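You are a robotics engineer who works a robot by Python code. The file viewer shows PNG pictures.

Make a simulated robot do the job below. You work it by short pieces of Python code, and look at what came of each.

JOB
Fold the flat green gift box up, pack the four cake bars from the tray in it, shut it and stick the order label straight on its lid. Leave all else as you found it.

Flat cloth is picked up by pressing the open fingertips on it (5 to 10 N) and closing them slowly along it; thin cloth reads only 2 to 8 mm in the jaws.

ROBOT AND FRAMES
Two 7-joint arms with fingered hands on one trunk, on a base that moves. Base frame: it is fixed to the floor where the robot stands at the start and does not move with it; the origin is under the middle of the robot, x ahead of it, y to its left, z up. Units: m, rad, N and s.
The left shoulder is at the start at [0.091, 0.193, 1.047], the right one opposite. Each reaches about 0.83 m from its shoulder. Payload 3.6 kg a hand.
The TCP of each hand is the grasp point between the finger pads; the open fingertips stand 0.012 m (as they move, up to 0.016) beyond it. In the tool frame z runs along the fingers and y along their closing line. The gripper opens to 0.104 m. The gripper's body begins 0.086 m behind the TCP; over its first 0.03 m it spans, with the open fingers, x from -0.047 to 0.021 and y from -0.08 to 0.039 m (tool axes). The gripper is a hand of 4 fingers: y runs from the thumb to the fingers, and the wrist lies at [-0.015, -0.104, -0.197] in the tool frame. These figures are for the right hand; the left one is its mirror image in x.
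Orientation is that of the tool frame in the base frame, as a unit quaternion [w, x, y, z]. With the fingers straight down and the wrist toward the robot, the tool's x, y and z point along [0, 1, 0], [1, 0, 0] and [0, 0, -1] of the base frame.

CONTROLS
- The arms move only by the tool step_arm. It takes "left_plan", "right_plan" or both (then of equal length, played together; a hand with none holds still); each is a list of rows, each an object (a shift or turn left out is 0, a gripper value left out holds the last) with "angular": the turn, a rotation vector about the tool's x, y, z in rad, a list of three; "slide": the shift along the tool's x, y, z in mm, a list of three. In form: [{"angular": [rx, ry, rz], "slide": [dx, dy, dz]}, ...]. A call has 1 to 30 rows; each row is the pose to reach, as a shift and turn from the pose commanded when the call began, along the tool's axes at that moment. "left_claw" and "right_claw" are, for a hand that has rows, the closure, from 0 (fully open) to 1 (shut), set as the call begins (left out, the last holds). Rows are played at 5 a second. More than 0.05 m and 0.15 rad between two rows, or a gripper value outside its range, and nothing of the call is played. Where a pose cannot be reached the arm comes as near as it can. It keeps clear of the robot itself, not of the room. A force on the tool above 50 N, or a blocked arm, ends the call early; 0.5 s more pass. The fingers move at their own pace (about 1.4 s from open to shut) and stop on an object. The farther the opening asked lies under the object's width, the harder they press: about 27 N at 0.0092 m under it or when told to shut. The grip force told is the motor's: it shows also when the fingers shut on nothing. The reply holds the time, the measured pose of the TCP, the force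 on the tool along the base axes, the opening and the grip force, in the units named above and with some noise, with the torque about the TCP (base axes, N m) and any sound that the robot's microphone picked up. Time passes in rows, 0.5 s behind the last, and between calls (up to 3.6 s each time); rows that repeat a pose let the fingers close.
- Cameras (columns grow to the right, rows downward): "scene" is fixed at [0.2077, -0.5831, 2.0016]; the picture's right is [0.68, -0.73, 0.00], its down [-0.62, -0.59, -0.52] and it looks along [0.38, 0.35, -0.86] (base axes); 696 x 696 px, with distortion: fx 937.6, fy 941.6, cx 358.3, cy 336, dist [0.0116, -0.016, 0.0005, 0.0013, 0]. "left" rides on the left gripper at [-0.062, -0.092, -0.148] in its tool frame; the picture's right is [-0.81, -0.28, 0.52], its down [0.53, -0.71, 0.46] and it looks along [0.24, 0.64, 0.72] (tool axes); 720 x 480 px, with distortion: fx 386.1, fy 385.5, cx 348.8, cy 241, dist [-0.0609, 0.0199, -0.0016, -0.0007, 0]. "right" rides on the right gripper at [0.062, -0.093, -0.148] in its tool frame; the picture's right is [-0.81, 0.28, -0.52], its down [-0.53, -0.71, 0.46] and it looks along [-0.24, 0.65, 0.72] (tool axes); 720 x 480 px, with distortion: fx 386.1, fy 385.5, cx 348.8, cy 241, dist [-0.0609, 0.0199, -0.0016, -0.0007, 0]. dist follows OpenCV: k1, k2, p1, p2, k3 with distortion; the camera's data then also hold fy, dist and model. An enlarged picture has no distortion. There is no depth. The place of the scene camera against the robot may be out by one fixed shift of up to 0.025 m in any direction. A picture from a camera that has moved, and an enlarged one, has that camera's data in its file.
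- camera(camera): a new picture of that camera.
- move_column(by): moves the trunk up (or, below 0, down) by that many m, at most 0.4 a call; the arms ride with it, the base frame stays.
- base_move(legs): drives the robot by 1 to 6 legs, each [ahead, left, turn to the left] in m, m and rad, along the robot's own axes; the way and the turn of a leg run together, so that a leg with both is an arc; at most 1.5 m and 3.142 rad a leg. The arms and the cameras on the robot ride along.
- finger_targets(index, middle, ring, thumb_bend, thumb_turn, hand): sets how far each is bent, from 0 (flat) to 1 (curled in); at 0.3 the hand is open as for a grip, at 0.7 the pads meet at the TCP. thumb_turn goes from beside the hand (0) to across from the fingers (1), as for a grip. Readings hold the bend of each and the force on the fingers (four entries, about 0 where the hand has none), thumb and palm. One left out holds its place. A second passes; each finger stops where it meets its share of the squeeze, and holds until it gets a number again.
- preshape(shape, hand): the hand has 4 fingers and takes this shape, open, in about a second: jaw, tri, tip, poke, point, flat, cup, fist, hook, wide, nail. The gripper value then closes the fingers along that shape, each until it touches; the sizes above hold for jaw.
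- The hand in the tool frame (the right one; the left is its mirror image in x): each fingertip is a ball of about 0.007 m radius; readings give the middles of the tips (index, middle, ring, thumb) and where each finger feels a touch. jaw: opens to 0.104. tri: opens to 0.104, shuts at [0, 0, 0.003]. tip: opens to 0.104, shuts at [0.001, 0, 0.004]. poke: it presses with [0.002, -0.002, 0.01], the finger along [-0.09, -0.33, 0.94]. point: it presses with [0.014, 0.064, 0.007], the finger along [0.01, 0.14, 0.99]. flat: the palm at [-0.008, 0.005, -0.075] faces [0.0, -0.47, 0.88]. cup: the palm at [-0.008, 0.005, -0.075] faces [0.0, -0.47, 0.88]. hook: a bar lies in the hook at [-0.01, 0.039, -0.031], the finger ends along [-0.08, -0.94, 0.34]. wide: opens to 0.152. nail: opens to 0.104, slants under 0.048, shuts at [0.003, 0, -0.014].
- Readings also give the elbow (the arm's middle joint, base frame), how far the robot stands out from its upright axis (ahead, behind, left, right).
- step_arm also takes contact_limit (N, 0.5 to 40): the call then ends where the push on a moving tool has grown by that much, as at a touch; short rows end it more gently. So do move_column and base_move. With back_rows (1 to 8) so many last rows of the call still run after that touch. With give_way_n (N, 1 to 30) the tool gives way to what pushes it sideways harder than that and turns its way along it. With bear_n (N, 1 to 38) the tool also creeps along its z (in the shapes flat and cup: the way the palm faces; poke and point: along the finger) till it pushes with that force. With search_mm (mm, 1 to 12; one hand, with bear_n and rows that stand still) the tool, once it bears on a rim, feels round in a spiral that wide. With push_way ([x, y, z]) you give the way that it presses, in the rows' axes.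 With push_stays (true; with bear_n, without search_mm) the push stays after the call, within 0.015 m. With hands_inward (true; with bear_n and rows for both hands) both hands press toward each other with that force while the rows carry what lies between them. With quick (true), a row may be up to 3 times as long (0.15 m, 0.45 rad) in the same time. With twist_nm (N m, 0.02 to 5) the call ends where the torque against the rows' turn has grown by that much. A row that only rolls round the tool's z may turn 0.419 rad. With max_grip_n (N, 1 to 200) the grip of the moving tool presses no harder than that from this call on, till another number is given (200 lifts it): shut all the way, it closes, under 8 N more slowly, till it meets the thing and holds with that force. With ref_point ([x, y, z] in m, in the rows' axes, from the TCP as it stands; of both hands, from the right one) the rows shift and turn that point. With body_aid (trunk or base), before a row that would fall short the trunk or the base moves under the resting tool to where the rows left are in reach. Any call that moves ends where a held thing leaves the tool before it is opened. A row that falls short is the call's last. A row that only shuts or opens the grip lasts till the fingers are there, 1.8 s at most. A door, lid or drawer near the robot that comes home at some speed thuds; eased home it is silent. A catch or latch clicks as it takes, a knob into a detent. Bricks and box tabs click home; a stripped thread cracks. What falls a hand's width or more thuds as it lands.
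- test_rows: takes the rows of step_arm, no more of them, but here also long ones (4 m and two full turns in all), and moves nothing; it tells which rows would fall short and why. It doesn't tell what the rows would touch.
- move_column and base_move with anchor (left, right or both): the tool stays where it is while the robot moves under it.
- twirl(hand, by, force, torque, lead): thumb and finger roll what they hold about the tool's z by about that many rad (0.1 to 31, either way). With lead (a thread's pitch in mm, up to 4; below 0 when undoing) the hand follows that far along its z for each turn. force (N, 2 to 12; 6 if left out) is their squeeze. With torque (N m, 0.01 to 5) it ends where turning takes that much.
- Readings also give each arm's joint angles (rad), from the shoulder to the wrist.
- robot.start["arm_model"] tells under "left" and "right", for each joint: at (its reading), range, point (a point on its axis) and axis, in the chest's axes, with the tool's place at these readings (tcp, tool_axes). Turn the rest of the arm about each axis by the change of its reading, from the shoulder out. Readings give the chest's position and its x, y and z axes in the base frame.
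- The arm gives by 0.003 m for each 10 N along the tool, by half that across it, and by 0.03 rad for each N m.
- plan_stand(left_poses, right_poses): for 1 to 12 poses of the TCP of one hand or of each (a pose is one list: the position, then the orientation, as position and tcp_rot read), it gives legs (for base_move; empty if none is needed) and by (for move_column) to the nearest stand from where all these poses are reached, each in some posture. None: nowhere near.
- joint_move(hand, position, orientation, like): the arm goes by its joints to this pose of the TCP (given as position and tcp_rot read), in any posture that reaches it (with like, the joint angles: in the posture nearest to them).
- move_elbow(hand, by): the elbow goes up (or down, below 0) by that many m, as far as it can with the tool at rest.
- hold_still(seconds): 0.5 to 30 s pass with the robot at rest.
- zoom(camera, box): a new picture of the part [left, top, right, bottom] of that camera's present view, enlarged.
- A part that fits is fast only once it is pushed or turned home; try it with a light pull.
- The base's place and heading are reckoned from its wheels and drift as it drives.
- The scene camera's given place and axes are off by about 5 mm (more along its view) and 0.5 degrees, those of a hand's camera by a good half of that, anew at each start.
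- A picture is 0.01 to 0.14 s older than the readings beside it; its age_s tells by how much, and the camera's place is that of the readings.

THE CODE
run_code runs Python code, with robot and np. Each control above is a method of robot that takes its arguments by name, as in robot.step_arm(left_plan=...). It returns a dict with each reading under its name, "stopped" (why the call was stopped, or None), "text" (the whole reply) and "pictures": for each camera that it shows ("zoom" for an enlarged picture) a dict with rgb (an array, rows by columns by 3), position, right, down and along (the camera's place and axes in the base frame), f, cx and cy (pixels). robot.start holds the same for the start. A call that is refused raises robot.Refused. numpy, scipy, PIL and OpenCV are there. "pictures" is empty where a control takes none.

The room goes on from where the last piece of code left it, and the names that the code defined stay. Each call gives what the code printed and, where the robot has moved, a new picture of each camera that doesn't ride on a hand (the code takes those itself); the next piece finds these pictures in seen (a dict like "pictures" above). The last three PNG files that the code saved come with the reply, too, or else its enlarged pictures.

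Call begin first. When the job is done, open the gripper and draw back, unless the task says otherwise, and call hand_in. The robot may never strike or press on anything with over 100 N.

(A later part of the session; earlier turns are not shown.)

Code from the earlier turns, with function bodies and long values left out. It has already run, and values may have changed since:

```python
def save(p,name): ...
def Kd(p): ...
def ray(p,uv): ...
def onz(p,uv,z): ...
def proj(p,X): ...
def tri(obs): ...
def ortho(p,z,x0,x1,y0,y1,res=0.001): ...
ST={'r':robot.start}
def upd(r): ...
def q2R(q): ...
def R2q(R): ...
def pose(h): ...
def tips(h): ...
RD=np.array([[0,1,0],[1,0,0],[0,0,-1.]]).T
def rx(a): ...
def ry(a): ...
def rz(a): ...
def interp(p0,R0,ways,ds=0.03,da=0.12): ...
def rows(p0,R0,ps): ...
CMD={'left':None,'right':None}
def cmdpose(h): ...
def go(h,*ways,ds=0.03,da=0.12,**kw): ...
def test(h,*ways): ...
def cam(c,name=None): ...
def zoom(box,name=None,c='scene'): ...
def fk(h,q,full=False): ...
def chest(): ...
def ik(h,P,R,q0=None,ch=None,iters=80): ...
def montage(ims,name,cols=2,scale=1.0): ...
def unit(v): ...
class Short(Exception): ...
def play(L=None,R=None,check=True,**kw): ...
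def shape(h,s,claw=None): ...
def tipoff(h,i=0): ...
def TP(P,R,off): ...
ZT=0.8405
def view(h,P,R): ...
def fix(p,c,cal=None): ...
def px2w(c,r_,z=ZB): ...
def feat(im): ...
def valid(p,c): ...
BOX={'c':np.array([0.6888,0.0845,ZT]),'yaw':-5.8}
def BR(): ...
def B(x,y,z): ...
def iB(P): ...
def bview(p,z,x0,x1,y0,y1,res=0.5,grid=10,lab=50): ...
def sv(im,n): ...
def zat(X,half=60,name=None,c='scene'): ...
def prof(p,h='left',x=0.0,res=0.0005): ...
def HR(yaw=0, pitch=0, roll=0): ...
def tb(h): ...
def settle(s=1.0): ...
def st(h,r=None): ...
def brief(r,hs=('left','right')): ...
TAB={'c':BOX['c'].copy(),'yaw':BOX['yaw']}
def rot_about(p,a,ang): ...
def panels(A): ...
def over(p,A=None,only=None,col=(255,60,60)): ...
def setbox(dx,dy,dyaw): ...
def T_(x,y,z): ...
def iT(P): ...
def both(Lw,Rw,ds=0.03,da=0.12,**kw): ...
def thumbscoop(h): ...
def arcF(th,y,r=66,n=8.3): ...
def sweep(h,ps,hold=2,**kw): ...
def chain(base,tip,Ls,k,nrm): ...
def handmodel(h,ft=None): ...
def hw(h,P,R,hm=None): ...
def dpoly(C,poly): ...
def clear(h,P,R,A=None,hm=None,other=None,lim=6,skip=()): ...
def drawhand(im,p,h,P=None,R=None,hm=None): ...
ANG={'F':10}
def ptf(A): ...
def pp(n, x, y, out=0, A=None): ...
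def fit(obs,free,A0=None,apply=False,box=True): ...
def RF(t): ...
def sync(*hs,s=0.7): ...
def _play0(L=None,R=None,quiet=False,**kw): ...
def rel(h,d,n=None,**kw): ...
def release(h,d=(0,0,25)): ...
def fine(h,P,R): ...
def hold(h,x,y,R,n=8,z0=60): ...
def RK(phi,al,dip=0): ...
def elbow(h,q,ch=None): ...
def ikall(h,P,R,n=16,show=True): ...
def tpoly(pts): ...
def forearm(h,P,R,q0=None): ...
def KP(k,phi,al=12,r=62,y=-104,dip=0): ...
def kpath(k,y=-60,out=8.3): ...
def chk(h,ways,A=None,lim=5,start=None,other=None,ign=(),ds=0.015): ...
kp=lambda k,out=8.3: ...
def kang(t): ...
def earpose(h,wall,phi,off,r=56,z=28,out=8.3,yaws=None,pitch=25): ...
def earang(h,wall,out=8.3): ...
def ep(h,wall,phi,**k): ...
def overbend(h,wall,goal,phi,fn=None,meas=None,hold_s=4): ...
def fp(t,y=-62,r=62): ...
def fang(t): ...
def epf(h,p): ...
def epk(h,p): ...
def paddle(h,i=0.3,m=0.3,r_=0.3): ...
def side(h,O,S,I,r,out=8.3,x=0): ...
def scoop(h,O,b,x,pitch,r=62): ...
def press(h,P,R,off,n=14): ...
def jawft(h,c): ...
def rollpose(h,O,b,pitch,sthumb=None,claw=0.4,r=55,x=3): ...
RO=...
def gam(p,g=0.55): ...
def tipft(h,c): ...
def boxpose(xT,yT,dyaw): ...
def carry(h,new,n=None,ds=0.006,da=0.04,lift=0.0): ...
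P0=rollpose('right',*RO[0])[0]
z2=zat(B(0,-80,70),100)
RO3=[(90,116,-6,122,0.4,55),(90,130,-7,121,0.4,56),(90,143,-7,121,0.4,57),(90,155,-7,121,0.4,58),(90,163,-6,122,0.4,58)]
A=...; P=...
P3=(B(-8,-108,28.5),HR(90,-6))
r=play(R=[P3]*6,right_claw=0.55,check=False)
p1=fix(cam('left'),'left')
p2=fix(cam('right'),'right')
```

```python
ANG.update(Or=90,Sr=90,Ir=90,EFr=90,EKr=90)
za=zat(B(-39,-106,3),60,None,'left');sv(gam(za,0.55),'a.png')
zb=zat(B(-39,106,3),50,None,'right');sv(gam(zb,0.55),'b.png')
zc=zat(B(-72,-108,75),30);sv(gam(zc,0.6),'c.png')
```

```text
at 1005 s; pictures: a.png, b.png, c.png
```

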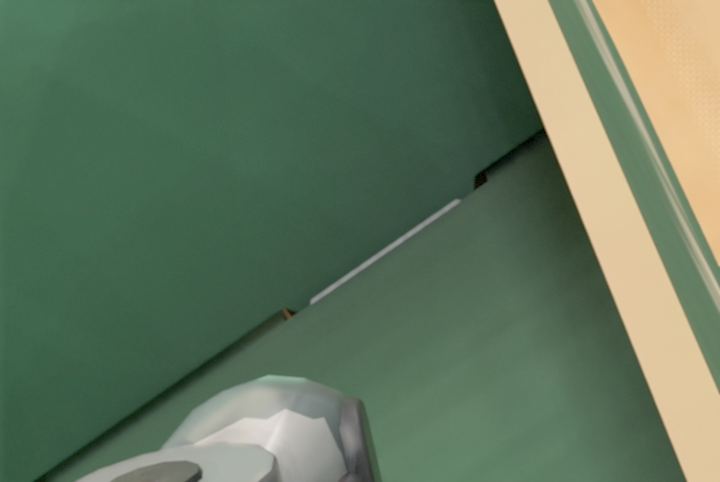

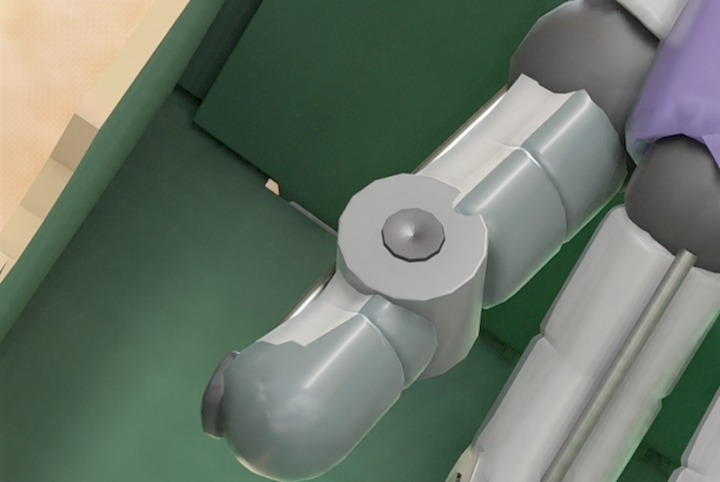

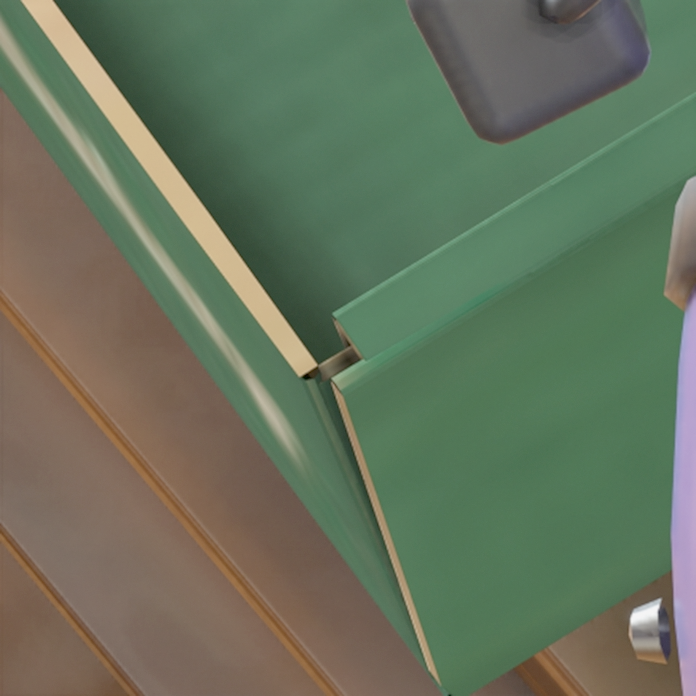

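```python
Rr=HR(90,0)
go('right',(B(-5,-109,95),Rr),ds=0.015,right_claw=0.7,quiet=True);fine('right',B(-5,-109,95),Rr)
go('right',(B(-5,-109,62),Rr),ds=0.006,quiet=True)
r=go('right',*[(B(-5,-109,62),Rr)]*5,right_claw=0.93,max_grip_n=8);print(r['right_opening'])
go('right',(B(-5,-109,50),Rr),ds=0.002,quiet=True)
r=play(R=[cmdpose('right')]*25,bear_n=25)
za=zat(B(-39,-106,3),60,None,'left')
CMD['right']=None;rel('right',(0,0,22),ds=0.004);sync('right')
r=play(R=[cmdpose('right')]*4,right_claw=0.65,check=False)
go('right',(B(-8,-109,125),Rr),(B(-30,-230,150),HR(60,10)),quiet=True)
zb=zat(B(-39,-106,3),60,None,'left');montage([gam(za),gam(zb)],'m.png')
z2=zat(B(0,0,60),130);sv(over(dict(z2,rgb=gam(z2,0.7))),'a.png')
```

```text
right tcp [  -7.  -107.9   62. ] tips [[-8.3, -98.0, 58.3], [0.9, -111.3, 118.6], [18.1, -113.1, 125.4], [-7.4, -119.1, 59.3]] touch [[-8.0, -103.5, 57.3], None, None, [-7.2, -112.6, 60.7]] F [-0.   0.4  0. ] ff [4.1, 0.0, 0.0, 0.0, 3.2, 0.1]
   t 1011.6 stopped: None {'left_still pressing with': 16}
0.0088
right tcp [  -4.8 -105.9   47.3] tips [[-5.5, -98.5, 44.6], [2.5, -107.6, 107.6], [19.9, -110.4, 111.5], [-4.3, -119.8, 43.7]] touch [[-5.8, -103.8, 44.3], [3.2, -105.8, 80.7], None, [-4.7, -113.1, 43.9]] F [-1.4  4.2 23. ] ff [2.4, 22.8, 0.0, 0.1, 6.7, 0.1]
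   t 1018.4 stopped: None {'left_still pressing with': 16}
  off right [ -1.3  -3.2 -13.1] ang 0.8
right tcp [  -6.1 -109.    56.2] tips [[-6.7, -98.9, 51.7], [1.6, -111.7, 110.3], [18.5, -115.3, 117.9], [-6.3, -119.5, 52.8]] touch [[-7.0, -104.3, 51.8], None, None, [-6.2, -113.0, 53.8]] F [ 0.5  0.7 -0.5] ff [4.8, 0.0, 0.0, 0.0, 4.1, 0.1]
   t 1020.8 stopped: None {'left_still pressing with': 16}
right tcp [  -6.8 -110.3   56.1] tips [[-6.9, -85.2, 52.6], [2.7, -114.2, 104.3], [17.6, -118.0, 111.4], [-7.2, -136.8, 53.1]] touch [None, [3.5, -107.2, 80.8], None, None] F [ 0.3 -0.1  1.2] ff [0.1, 2.8, 0.0, 0.0, 0.0, 0.1]
   t 1023.5 stopped: None {'left_still pressing with': 16}
at 1026 s; pictures: scene, m.png, a.png
```

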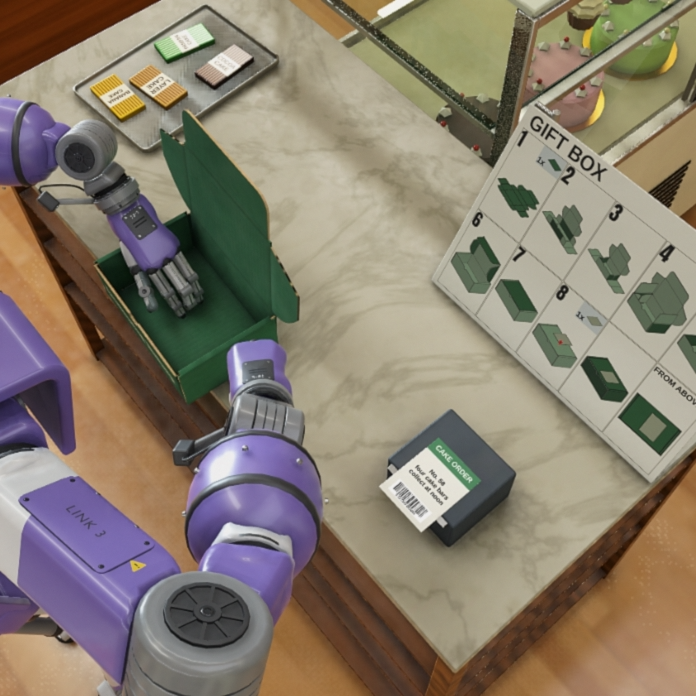

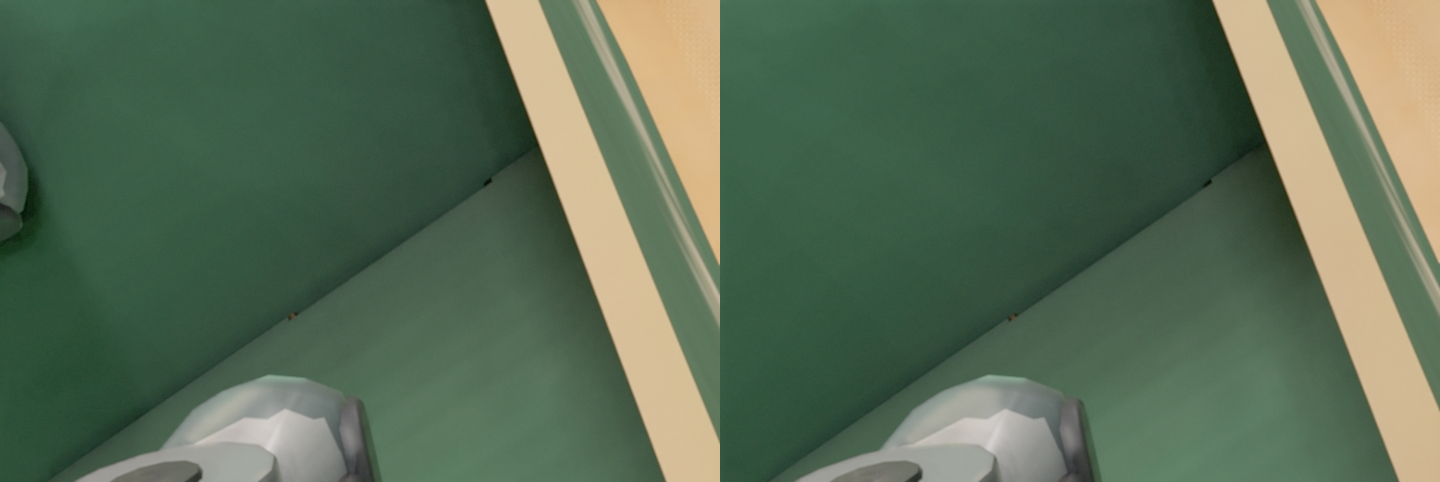

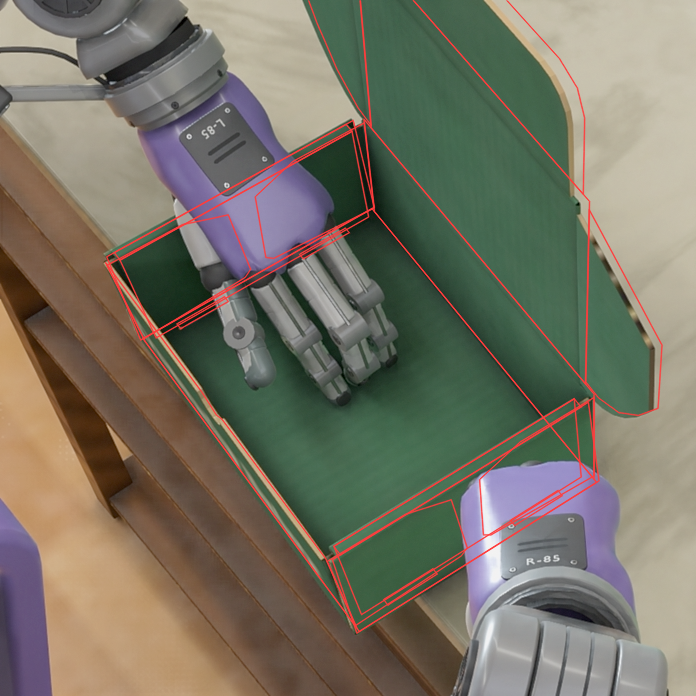

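```python
CMD['left']=None;release('left',(0,0,30))
go('left',(B(-13,78,130),HR(-84,2)),(B(-30,230,150),HR(-70,5)),quiet=True)
ANG.update(K=86.5,Lid=-1)
za=zat(B(0,100,20),60);sv(gam(za),'a.png')
ZTR=zat(T_(150,440,15),100,'b.png')
sv(over(zat(B(0,0,60),130)),'c.png')
```

```text
off left [-0.9  1.8 -7.7] ang 2.2
at 1030 s; pictures: scene, a.png, b.png, c.png
```

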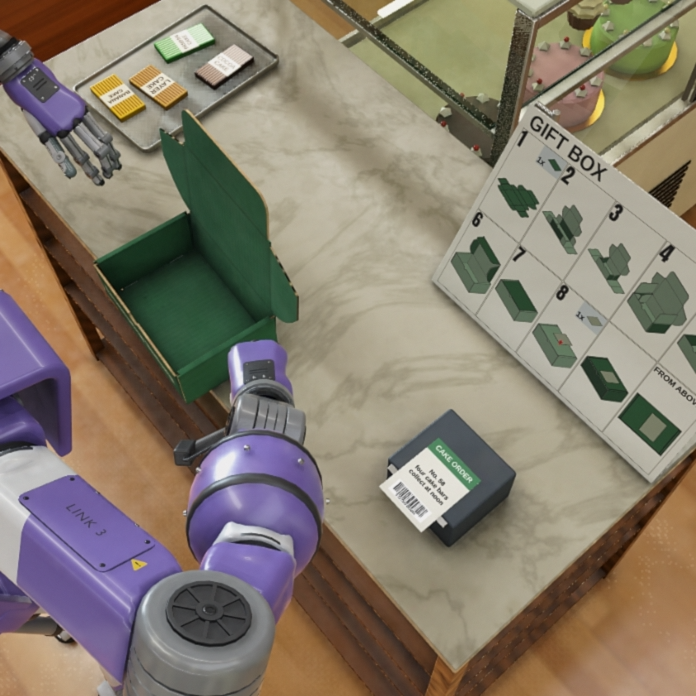

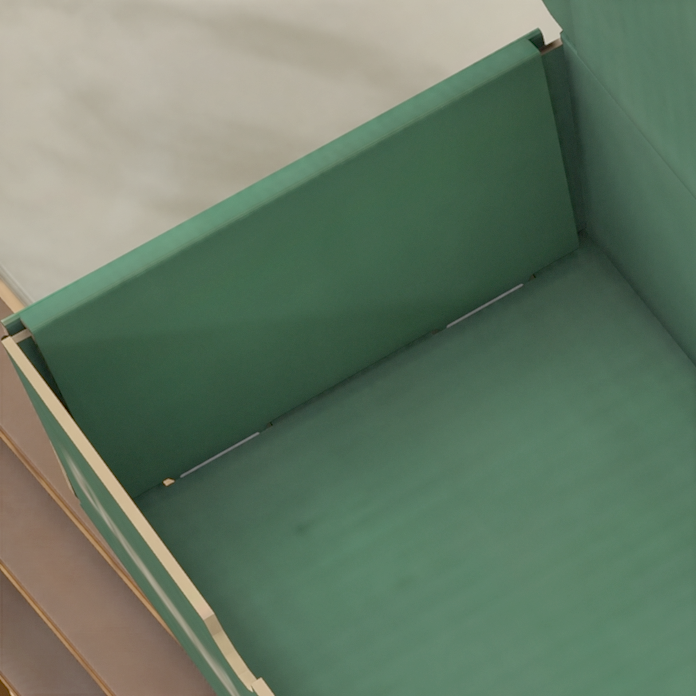

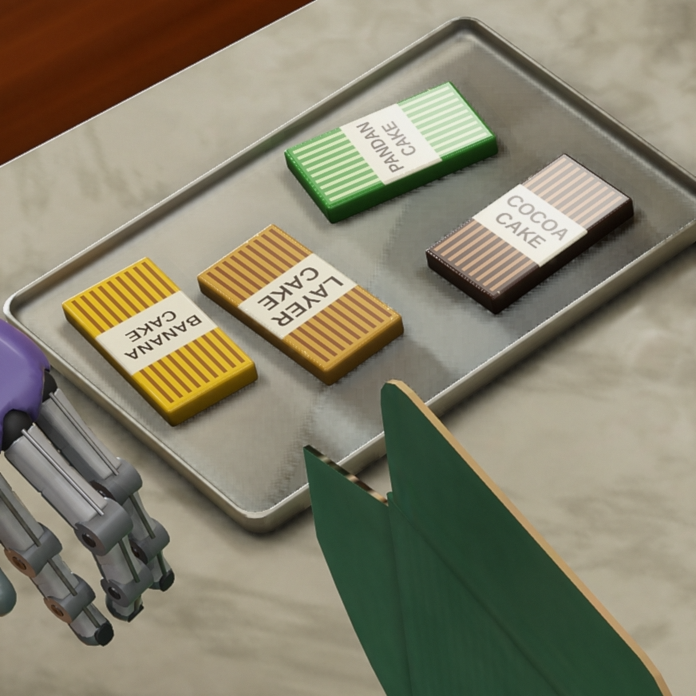

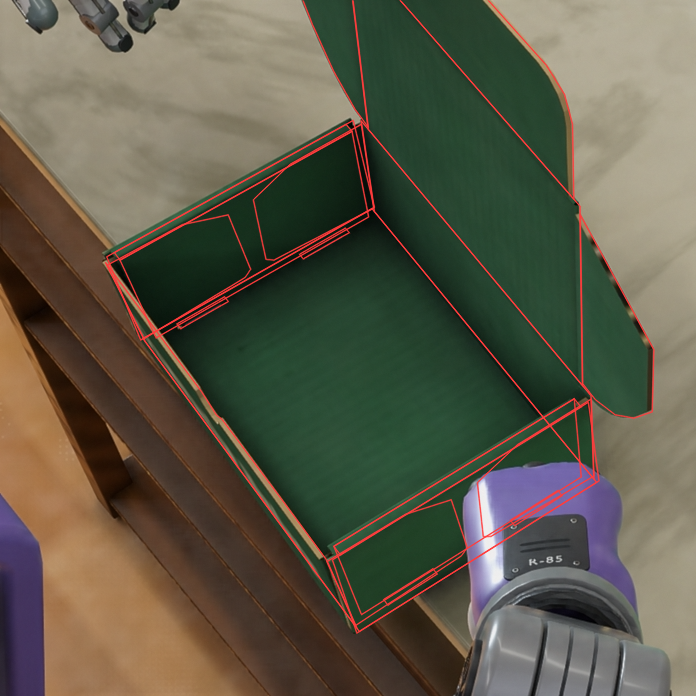

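```python
shape('left','tip',0.7);sync()
Rl=HR(-90,0);Rr=HR(90,0)
wl=[(B(-5,160,130),HR(-85,0)),(B(-5,109,120),Rl),(B(-5,109,92),Rl)];wr=[(B(-5,-160,135),HR(85,0)),(B(-5,-109,120),Rr),(B(-5,-109,92),Rr)]
chk('left',wl,lim=5);chk('right',wr,lim=5)
both(wl,wr,quiet=True,right_claw=0.7);sync()
both([(B(-5,109,62),Rl)],[(B(-5,-109,62),Rr)],ds=0.006)
r=play(L=[cmdpose('left')]*5,R=[cmdpose('right')]*5,left_claw=0.93,right_claw=0.93,max_grip_n=9,check=False)
def carry2(new):
    ps={};c0,y0=BOX['c'].copy(),BOX['yaw'];n=int(max(np.linalg.norm(new['c']-c0)/0.006,abs(new['yaw']-y0)/1.2,2))
    for h in('left','right'):
        p,R=cmdpose(h);loc=BR().T@(p-c0);Rloc=BR().T@R;ps[h]=[]
        for t in np.linspace(0,1,n+1)[1:]:
            Y=rz(y0+(new['yaw']-y0)*t);ps[h].append((c0+(new['c']-c0)*t+Y@loc,Y@Rloc))
    BOX.update(new);return play(L=ps['left'],R=ps['right'])
carry2(boxpose(-55,0,0))
go('left',(B(-5,109,50),HR(-90,0)),ds=0.002,quiet=True)
r=play(L=[cmdpose('left')]*25,bear_n=25)
CMD['left']=None;rel('left',(0,0,22),ds=0.004);sync('left')
za=zat(B(0,100,20),60);sv(gam(za),'a.png')
```

```text
left tip [[0.0013, 0.0222, 0.0032], [0.0089, -0.0044, -0.047], [0.0245, -0.0066, -0.0565], [0.0007, -0.0227, 0.0038]] [0.58, 0.93, 0.95, 0.59, 1.0]
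chk left 12 rows: clear
chk right 12 rows: clear
left tcp [ -5.9 109.6  61.8] tips [[-4.6, 87.4, 58.6], [3.0, 114.1, 108.8], [18.6, 116.4, 118.3], [-5.2, 132.3, 58.0]] touch None F [ 0.2  0.5 -0.9] ff [0.1, 0.1, 0.1, 0.1, 0.0, 0.0]
right tcp [  -3.3 -109.2   62. ] tips [[-3.2, -86.8, 58.3], [5.9, -113.1, 108.6], [21.1, -116.8, 117.3], [-3.1, -132.0, 59.5]] touch None F [-0.  -0.5  0.4] ff [0.1, 0.0, 0.0, 0.1, 0.0, 0.1]
   t 1039.2 stopped: None 
left tcp [ -5.9 109.7  61.7] tips [[-7.0, 100.7, 57.9], [2.2, 113.1, 117.2], [19.0, 115.9, 124.3], [-5.5, 120.6, 58.5]] touch [[-7.1, 106.3, 58.0], None, None, [-6.4, 115.7, 58.0]] F [0.1 0.3 0.2] ff [3.2, 0.1, 0.0, 0.0, 3.6, 0.0]
right tcp [  -3.9 -109.9   62.2] tips [[-5.4, -100.5, 59.4], [4.3, -112.3, 120.5], [21.9, -115.1, 127.1], [-4.4, -121.1, 60.3]] touch [[-5.9, -105.5, 59.0], None, None, [-4.4, -115.0, 61.1]] F [-0.2 -0.3  0.2] ff [5.9, 0.1, 0.1, 0.0, 6.2, 0.0]
   t 1041.3 stopped: None 
left tcp [ -6.5 107.7  62.3] tips [[-7.8, 98.7, 59.4], [0.6, 110.8, 116.7], [18.6, 113.7, 122.5], [-6.1, 118.6, 59.1]] touch [[-7.8, 104.2, 59.5], None, None, [-6.6, 113.9, 59.6]] F [-0.5  1.3  0.3] ff [2.0, 0.1, 0.1, 0.0, 2.8, 0.1]
right tcp [  -5.1 -109.5   63.1] tips [[-6.6, -100.1, 60.3], [2.2, -112.1, 122.0], [19.5, -113.1, 128.7], [-5.6, -120.7, 61.2]] touch [[-7.9, -105.6, 59.3], None, None, [-5.7, -115.1, 60.2]] F [ 0.2 -0.9  0.8] ff [5.8, 0.0, 0.0, 0.1, 6.5, 0.0]
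   t 1044.0 stopped: None 
left tcp [ -5.1 106.2  45.3] tips [[-6.3, 99.9, 41.6], [1.5, 108.1, 105.8], [18.4, 111.7, 107.7], [-5.7, 120.4, 43.3]] touch [[-6.5, 105.3, 42.2], [2.6, 106.0, 79.4], None, [-5.3, 115.6, 42.0]] F [-1.2 -1.8 23. ] ff [1.0, 23.6, 0.1, 0.0, 4.9, 0.1]
   t 1051.2 stopped: None {'heard': 'click, click'}
SOUND ['heard: click, click']
  off left [ -1.2   2.2 -11.6] ang 1.1
left tcp [ -6.4 108.4  55.7] tips [[-7.8, 100.0, 52.7], [2.9, 112.8, 106.9], [19.7, 114.9, 113.5], [-6.5, 121.2, 52.5]] touch [[-8.1, 104.6, 50.9], [2.3, 103.9, 82.1], None, [-6.0, 114.3, 52.7]] F [0.2 0.8 0.5] ff [1.3, 1.4, 0.0, 0.0, 1.1, 0.1]
   t 1053.0 stopped: None
at 1054 s; pictures: scene, a.png
```

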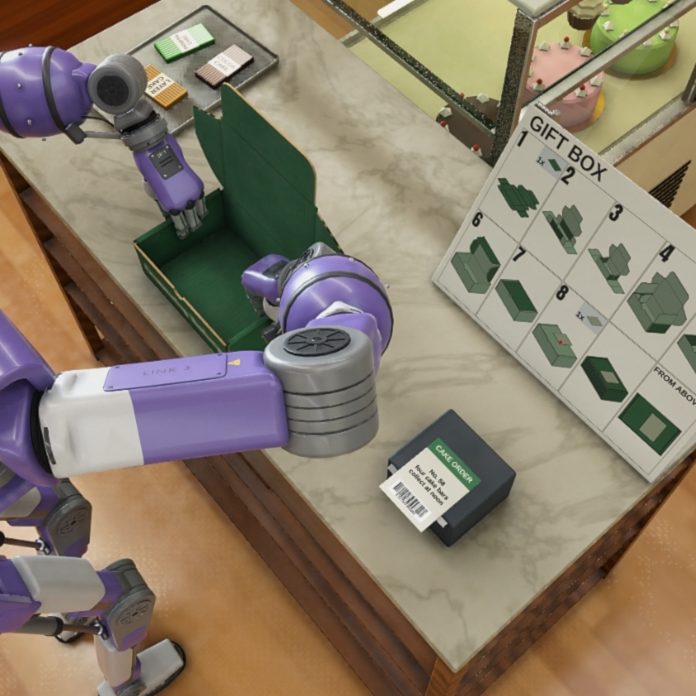

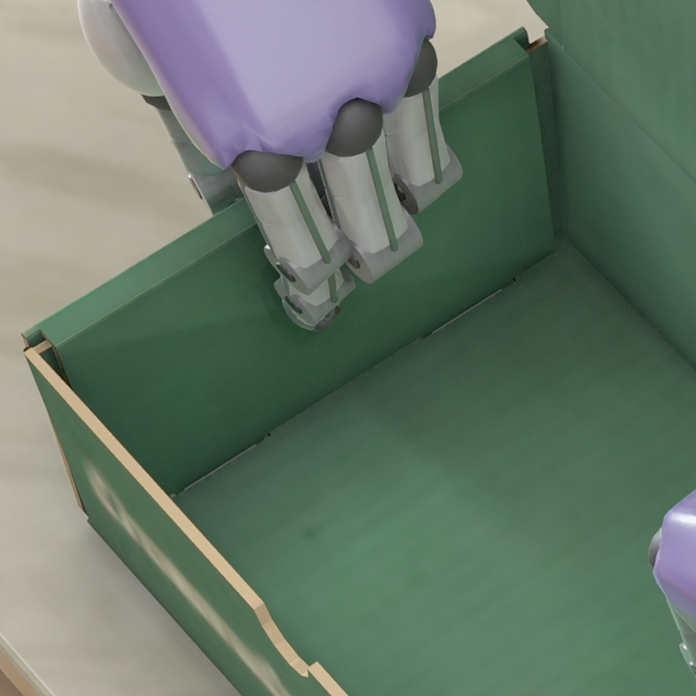

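```python
Rl=HR(-90,0);Rr=HR(90,0)
both([(B(-5,109,75),Rl),(B(-5,109,125),Rl),(B(-20,230,140),HR(-65,10))],[(B(-5,-109,75),Rr),(B(-5,-109,125),Rr),(B(-60,-250,150),HR(50,15))],ds=0.008,left_claw=0.7,right_claw=0.7,quiet=True)
print(iB(ST['r']['right_elbow']),iB(ST['r']['left_elbow']))
r=upd(robot.move_elbow(hand='right',by=-0.15));print(iB(r['right_elbow']))
shape('left','jaw');sync()
z2=zat(B(0,0,60),130);sv(over(dict(z2,rgb=gam(z2,0.7))),'a.png')
zb=ZTR
def barpose(p,c,z=17):
    X=np.array([iT(onz(p,u,ZT+z/1000)) for u in c]);e=[np.linalg.norm(X[(i+1)%4]-X[i]) for i in range(4)]
    a=(X[1]-X[0]+X[2]-X[3]) if e[0]>e[1] else (X[2]-X[1]+X[3]-X[0])
    print(np.round(X.mean(0),1),'sides',np.round(e,1),'long axis',round(np.degrees(np.arctan2(a[1],a[0])),1));return X.mean(0),np.degrees(np.arctan2(a[1],a[0]))
BARS={n:barpose(zb,c) for n,c in{'banana':[(63,303),(148,257),(258,364),(169,412)],'layer':[(198,277),(274,224),(404,318),(327,371)],'pandan':[(286,150),(454,82),(497,137),(330,207)],'cocoa':[(426,251),(566,154),(634,199),(495,297)]}.items()}
for top,bot in(((169,412),(175,426)),((330,207),(334,223)),((495,297),(497,313))):
    f=onz(zb,bot,ZT+0.002);o,v=ray(zb,top);t=((f-o)[:2]@v[:2])/(v[:2]@v[:2]);print((o+v*t)[2]-ZT)
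print([np.round(iT(onz(zb,u,ZT+0.012))) for u in((3,308),(256,522),(464,17))])
```

```text
[-342.4762 -524.0502  473.5   ] [-335.6529  459.6753  329.9   ]
[-367.6218 -529.8209  414.6   ]
left jaw [[-0.0051, 0.0571, 0.003], [0.0108, 0.0528, 0.0047], [0.0271, 0.054, 0.0012], [-0.0003, -0.059, 0.0024]] [0.31, 0.35, 0.34, 0.33, 0.97]
[ 30.1 426.7  17. ] sides [48.  93.6 49.1 92.5] long axis -89.9
[ 95.  403.1  17. ] sides [48.7 93.7 48.1 92.2] long axis -82.7
[189.8 461.3  17. ] sides [93.4 46.8 92.5 47.6] long axis -8.3
[208.5 370.9  17. ] sides [92.8 47.5 92.  47.3] long axis 6.2
0.011596519565092
0.012398635740555441
0.012409914945336942
[array([-16., 494.,  12.]), array([  0., 302.,  12.]), array([275., 519.,  12.])]
at 1063 s; pictures: scene, a.png
```

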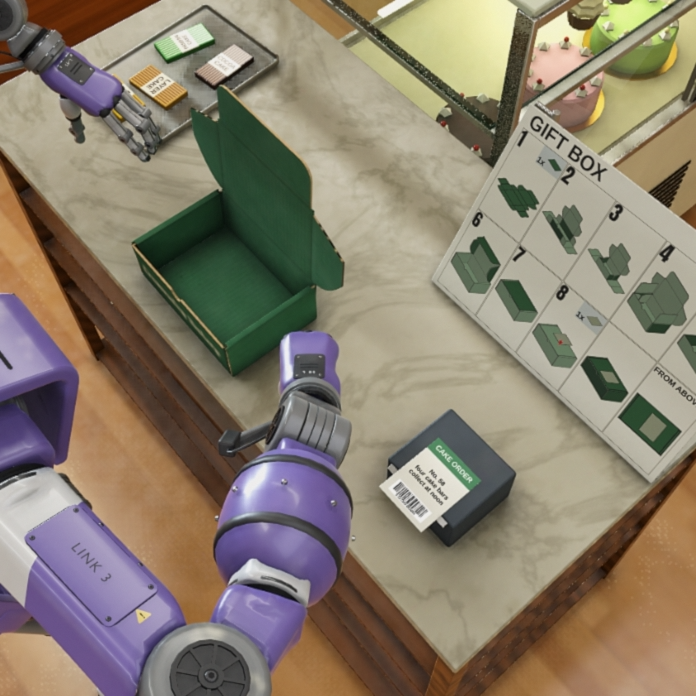

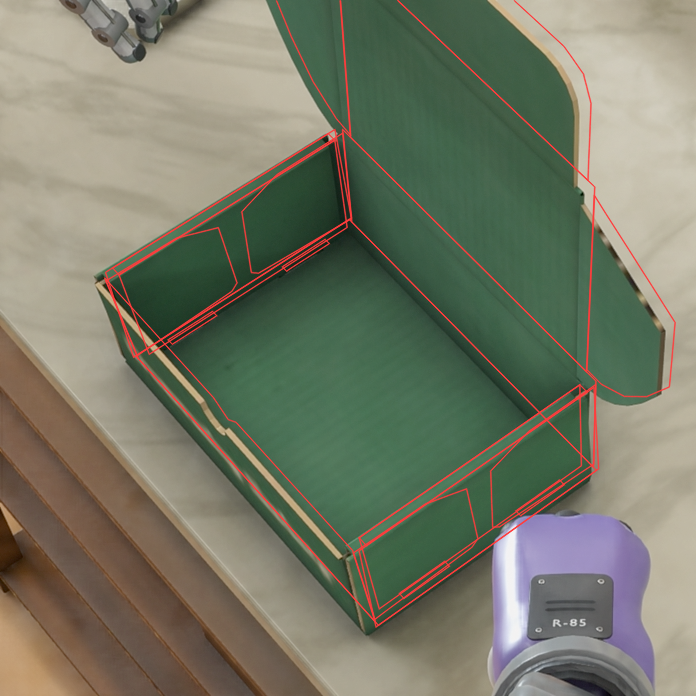

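```python
fit([(z2,(97,284),'F',-151.5,109.5),(z2,(343,559),'F',-151.5,-109.5),(z2,(97,276),'Ol',-75,190.5),(z2,(348,557),'Or',-75,-190.5),(z2,(369,635),'base',-75,-112),(z2,(590,478),'base',75,-112),(z2,(582,192),'Lid',295,-102),(z2,(328,136),'Ol',75,190.5),(z2,(588,392),'K',152,-109.5)],['K','F','Lid'],apply=True)
print('box in table frame',iT(BOX['c']),BOX['yaw']-TAB['yaw'])
BARS={n:barpose(zb,c,13) for n,c in{'banana':[(63,303),(148,257),(258,364),(169,412)],'layer':[(198,277),(274,224),(404,318),(327,371)],'pandan':[(286,150),(454,82),(497,137),(330,207)],'cocoa':[(426,251),(566,154),(634,199),(495,297)]}.items()}
def TR(yaw=0,pitch=0,roll=0): return rz(TAB['yaw']+yaw)@rx(roll)@ry(-pitch)@RD
CH={0:([0.0748,0,1.0578],35.5),0.12:([0.0539,0,1.1723],28.6),0.21:([0.020,0,1.272],17.2)}
b0=np.array([0.2013,0.1081,0]);print('robot in table frame',iT(b0))
def stand(dx,dy,dyaw,tr):
    Y=rz(np.degrees(-0.103)+dyaw);return b0+rz(TAB['yaw'])@[dx,dy,0]+Y@CH[tr][0],Y@ry(CH[tr][1])
poses=[(T_(*BARS['pandan'][0][:2],12),TR(-98)),(T_(*BARS['cocoa'][0][:2],12),TR(-84)),(T_(*BARS['layer'][0][:2],12),TR(7)),(T_(*BARS['banana'][0][:2],12),TR(0)),(T_(*BARS['pandan'][0][:2],110),TR(-98)),(B(-20,-48,14),HR(0)),(B(-20,48,14),HR(0)),(B(-20,-48,120),HR(0)),(B(-20,48,120),HR(0))]
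q0=[1.2,0.8,-1.0,1.5,1.4,-1.0,0]
for tr in(0.12,0.21):
  for dx,dy in((0.05,0.12),(0.05,0.2),(0.08,0.16),(0.08,0.25),(0.1,0.2)):
    print(tr,dx,dy,[('%.0f/%.2f'%(e*1000,m)) for q,e,m in[ik('left',P,R,q0,stand(dx,dy,0,tr)) for P,R in poses]])
```

```text
box [-5.9 -1.2 -0.3] {'K': 87.0, 'F': 87.3, 'Lid': -1.4} res mm [-0.1 -0.1 -0.2 -0.3  0.2  1.1  0.5  0.8 -1.4 -0.8  0.4 -1.3  1.2  2.   0.2 -0.2 -0.7 -1.1]
box in table frame [-60.8878  -1.1508   0.    ] -0.29341049428227794
[ 31.6 430.7  13. ] sides [48.2 93.9 49.3 92.8] long axis -89.9
[ 96.8 407.   13. ] sides [48.9 94.  48.2 92.6] long axis -82.7
[192.  465.4  13. ] sides [93.7 47.  92.8 47.8] long axis -8.3
[210.7 374.7  13. ] sides [93.1 47.6 92.4 47.5] long axis 6.2
robot in table frame [-487.3893  -25.7858 -840.5   ]
0.12 0.05 0.12 ['57/0.24', '20/0.32', '0/0.60', '0/0.42', '48/0.11', '0/0.26', '0/0.24', '0/0.28', '0/0.17']
0.12 0.05 0.2 ['28/0.31', '1/0.30', '0/0.53', '0/0.31', '18/0.18', '0/0.07', '0/0.26', '0/0.06', '0/0.33']
0.12 0.08 0.16 ['16/0.28', '0/0.54', '0/0.44', '0/0.25', '3/0.11', '0/0.14', '0/0.21', '0/0.12', '0/0.23']
0.12 0.08 0.25 ['0/0.42', '0/0.64', '0/0.40', '0/0.17', '0/0.34', '49/0.02', '0/0.15', '73/0.02', '0/0.14']
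0.12 0.1 0.2 ['0/0.39', '0/0.62', '0/0.33', '0/0.14', '0/0.30', '8/0.02', '0/0.04', '6/0.02', '0/0.24']
0.21 0.05 0.12 ['98/0.12', '75/0.04', '0/0.92', '0/0.73', '73/0.14', '0/0.32', '0/0.37', '0/0.32', '0/0.31']
0.21 0.05 0.2 ['74/0.12', '58/0.02', '0/0.85', '0/0.62', '48/0.15', '0/0.13', '0/0.34', '0/0.10', '0/0.32']
0.21 0.08 0.16 ['68/0.32', '34/0.12', '0/0.75', '0/0.56', '44/0.29', '0/0.20', '0/0.36', '0/0.18', '0/0.28']
0.21 0.08 0.25 ['42/0.32', '22/0.09', '0/0.71', '0/0.48', '17/0.32', '42/0.02', '0/0.21', '42/0.02', '0/0.20']
0.21 0.1 0.2 ['38/0.32', '12/0.32', '0/0.65', '0/0.45', '14/0.32', '0/0.09', '0/0.26', '0/0.05', '0/0.25']
at 1063 s; pictures: none, as the robot has not moved
```

```python
import inspect
p=cam('scene','s_now')
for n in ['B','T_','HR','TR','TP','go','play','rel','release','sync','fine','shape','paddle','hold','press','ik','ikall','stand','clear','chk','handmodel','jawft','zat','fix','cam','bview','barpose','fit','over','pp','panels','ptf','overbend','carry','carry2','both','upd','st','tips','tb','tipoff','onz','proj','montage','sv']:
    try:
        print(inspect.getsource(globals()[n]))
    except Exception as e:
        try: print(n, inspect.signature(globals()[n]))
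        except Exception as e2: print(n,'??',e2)
print(ANG,BOX,TAB,BARS)
```

```text
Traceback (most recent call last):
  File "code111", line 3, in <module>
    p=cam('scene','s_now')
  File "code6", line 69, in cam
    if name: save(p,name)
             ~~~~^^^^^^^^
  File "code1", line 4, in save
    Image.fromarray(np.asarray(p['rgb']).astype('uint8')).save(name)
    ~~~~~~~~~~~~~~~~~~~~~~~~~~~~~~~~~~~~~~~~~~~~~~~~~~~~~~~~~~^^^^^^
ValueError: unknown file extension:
at 1063 s; pictures: none, as the robot has not moved
```

```python
import inspect
p=cam('scene','s_now.png')
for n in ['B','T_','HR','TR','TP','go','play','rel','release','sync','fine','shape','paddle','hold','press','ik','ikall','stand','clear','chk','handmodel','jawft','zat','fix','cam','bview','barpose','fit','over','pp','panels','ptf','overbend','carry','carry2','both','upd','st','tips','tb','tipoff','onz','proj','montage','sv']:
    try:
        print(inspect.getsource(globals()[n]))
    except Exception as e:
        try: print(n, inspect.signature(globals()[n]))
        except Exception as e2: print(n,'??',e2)
print(ANG,BOX,TAB,BARS)
```

```text
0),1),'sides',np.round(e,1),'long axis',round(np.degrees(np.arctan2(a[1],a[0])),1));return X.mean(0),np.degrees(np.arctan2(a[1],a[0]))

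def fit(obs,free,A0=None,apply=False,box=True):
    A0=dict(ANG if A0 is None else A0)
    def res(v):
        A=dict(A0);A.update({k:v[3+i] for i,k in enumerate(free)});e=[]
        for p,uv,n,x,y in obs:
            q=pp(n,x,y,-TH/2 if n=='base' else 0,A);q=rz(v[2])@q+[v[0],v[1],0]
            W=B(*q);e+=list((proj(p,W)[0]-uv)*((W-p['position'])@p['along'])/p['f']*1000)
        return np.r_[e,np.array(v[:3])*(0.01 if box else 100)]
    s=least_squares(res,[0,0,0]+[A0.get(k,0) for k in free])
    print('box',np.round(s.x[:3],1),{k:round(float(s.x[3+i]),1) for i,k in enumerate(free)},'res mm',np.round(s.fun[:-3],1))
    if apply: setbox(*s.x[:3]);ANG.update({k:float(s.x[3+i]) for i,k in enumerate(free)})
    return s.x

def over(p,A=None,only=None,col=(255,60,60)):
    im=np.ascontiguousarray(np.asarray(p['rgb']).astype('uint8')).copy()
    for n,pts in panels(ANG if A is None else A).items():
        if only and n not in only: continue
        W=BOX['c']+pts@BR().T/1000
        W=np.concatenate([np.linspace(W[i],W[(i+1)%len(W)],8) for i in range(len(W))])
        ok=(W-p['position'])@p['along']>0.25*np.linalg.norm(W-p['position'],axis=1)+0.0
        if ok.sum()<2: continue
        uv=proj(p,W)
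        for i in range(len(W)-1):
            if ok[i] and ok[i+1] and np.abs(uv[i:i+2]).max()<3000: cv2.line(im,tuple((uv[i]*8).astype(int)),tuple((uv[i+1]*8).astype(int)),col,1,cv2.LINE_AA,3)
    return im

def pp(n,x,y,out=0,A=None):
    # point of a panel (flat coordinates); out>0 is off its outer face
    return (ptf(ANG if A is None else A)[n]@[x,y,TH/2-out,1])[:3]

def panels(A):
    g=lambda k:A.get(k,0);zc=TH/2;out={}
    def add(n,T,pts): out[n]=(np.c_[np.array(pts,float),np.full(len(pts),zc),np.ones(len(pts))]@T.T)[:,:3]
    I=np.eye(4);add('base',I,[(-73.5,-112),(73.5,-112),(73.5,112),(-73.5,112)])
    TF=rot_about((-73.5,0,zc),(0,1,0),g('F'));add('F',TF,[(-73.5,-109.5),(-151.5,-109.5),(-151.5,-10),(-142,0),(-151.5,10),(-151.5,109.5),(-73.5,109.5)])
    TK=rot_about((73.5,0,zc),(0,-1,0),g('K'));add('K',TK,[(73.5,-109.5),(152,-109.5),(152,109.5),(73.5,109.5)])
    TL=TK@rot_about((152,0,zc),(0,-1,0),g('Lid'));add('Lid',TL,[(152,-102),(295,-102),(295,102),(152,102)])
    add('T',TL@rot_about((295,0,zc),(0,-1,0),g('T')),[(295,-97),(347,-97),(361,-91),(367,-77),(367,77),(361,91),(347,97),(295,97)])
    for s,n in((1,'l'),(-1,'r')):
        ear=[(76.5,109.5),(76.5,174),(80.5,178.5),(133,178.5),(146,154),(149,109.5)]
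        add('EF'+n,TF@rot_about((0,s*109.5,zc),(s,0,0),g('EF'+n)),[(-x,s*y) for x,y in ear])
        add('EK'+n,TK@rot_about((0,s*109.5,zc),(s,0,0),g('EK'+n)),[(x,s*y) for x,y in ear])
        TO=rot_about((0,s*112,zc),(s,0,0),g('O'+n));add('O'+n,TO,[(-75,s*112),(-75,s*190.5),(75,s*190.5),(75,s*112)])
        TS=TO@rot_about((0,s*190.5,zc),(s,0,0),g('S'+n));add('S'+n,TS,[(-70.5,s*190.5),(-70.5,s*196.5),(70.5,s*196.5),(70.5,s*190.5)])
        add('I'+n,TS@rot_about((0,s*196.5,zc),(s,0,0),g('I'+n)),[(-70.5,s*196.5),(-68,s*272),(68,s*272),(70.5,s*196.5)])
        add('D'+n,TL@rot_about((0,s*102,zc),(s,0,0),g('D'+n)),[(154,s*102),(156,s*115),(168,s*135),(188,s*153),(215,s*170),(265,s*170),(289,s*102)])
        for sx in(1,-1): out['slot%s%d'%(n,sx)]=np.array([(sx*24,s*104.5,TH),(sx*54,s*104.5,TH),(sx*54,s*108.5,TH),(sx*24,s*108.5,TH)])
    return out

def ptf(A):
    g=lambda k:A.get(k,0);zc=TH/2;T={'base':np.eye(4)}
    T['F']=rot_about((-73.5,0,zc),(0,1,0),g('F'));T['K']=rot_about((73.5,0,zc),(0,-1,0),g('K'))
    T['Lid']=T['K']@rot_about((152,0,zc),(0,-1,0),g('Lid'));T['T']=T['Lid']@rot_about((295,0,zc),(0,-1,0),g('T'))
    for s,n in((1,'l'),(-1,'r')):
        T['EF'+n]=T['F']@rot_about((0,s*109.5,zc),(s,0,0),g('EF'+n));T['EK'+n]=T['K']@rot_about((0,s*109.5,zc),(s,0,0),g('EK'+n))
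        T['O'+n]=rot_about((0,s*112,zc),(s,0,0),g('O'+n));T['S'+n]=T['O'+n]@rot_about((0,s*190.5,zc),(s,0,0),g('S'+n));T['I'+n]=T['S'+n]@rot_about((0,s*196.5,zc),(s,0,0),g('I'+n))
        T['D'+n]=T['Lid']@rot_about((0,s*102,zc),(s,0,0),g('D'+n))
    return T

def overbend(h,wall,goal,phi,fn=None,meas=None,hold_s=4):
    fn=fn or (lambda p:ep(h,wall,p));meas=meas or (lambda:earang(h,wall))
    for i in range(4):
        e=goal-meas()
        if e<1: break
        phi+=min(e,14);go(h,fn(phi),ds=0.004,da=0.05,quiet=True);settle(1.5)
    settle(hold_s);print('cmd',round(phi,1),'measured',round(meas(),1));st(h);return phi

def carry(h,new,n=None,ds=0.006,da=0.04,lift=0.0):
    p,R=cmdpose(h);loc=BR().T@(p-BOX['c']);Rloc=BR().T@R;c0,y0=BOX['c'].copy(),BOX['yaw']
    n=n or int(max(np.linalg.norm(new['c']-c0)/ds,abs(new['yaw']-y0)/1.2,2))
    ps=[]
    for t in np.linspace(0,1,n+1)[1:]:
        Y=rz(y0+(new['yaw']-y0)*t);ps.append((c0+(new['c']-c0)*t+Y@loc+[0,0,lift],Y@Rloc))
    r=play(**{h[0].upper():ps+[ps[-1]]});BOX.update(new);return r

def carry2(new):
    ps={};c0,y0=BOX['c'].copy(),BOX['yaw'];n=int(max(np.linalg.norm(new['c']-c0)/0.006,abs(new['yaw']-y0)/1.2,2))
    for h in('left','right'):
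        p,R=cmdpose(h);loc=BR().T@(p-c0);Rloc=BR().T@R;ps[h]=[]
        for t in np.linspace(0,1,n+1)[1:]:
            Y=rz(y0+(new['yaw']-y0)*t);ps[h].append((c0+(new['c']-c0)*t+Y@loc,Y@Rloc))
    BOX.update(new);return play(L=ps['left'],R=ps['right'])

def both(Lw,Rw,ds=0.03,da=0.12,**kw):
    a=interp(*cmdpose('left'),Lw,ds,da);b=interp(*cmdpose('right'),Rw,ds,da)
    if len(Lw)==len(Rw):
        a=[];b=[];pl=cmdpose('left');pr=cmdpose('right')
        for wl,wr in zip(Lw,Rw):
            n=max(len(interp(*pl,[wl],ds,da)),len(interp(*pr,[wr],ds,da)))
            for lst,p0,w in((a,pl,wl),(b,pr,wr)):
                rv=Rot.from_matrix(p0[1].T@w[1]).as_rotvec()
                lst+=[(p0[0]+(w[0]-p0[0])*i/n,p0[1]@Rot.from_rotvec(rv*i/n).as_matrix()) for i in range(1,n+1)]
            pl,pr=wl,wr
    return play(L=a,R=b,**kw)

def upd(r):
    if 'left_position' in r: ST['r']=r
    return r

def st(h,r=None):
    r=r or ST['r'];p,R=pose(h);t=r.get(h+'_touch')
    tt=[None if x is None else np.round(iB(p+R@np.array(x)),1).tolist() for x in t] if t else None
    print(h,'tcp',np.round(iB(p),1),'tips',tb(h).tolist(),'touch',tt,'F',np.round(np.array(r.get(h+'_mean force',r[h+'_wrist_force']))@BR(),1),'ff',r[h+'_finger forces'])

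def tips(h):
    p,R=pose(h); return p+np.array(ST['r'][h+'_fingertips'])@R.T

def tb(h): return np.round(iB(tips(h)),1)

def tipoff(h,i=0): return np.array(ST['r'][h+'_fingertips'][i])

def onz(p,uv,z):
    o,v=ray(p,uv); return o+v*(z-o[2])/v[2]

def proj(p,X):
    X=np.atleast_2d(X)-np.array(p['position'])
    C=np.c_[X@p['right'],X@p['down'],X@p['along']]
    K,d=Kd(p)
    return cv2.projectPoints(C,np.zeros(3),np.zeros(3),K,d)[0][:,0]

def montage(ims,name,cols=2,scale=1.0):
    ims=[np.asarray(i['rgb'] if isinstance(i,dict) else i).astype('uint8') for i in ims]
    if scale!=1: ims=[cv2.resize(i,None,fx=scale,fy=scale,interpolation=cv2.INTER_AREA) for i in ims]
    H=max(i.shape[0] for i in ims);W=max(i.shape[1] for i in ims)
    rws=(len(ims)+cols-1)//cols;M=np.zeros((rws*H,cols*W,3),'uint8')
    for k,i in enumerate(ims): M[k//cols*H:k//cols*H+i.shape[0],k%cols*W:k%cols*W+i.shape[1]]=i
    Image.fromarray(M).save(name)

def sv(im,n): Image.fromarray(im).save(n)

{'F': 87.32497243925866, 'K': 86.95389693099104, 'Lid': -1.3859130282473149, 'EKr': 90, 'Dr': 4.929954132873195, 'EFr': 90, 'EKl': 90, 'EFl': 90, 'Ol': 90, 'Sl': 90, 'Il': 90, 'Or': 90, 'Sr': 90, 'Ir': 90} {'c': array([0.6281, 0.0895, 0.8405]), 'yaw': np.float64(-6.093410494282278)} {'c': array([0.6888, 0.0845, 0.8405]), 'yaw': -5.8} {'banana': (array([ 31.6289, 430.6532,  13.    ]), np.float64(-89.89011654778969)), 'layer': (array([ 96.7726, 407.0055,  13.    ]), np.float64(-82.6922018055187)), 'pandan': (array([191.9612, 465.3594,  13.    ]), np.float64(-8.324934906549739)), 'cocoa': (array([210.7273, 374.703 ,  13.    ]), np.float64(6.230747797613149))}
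at 1063 s; pictures: s_now.png
```

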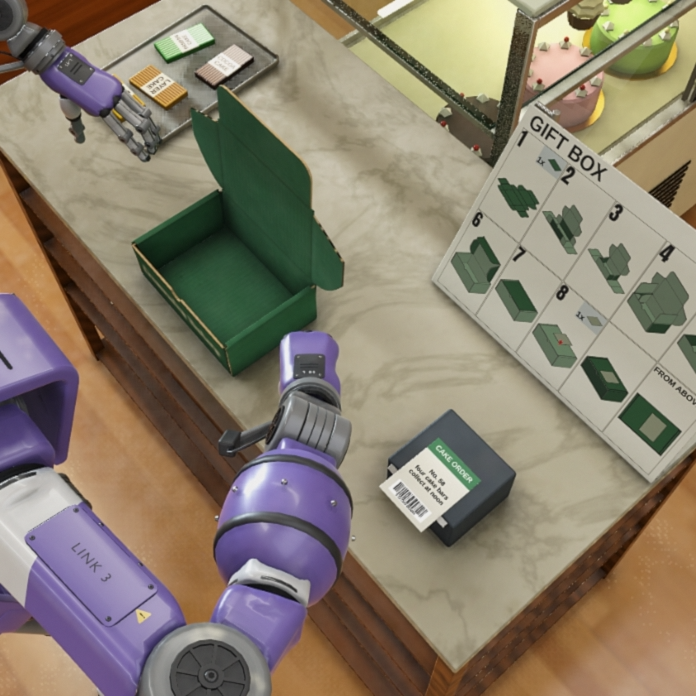

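```python
a=fix(zoom([430,200,696,466],'card_a.png','scene'),'scene')
b=zat(T_(130,420,10),100,'tray_a.png')
c=zat(T_(-50,-425,73),75,'prn_a.png')
```

```text
at 1063 s; pictures: card_a.png, tray_a.png, prn_a.png
```

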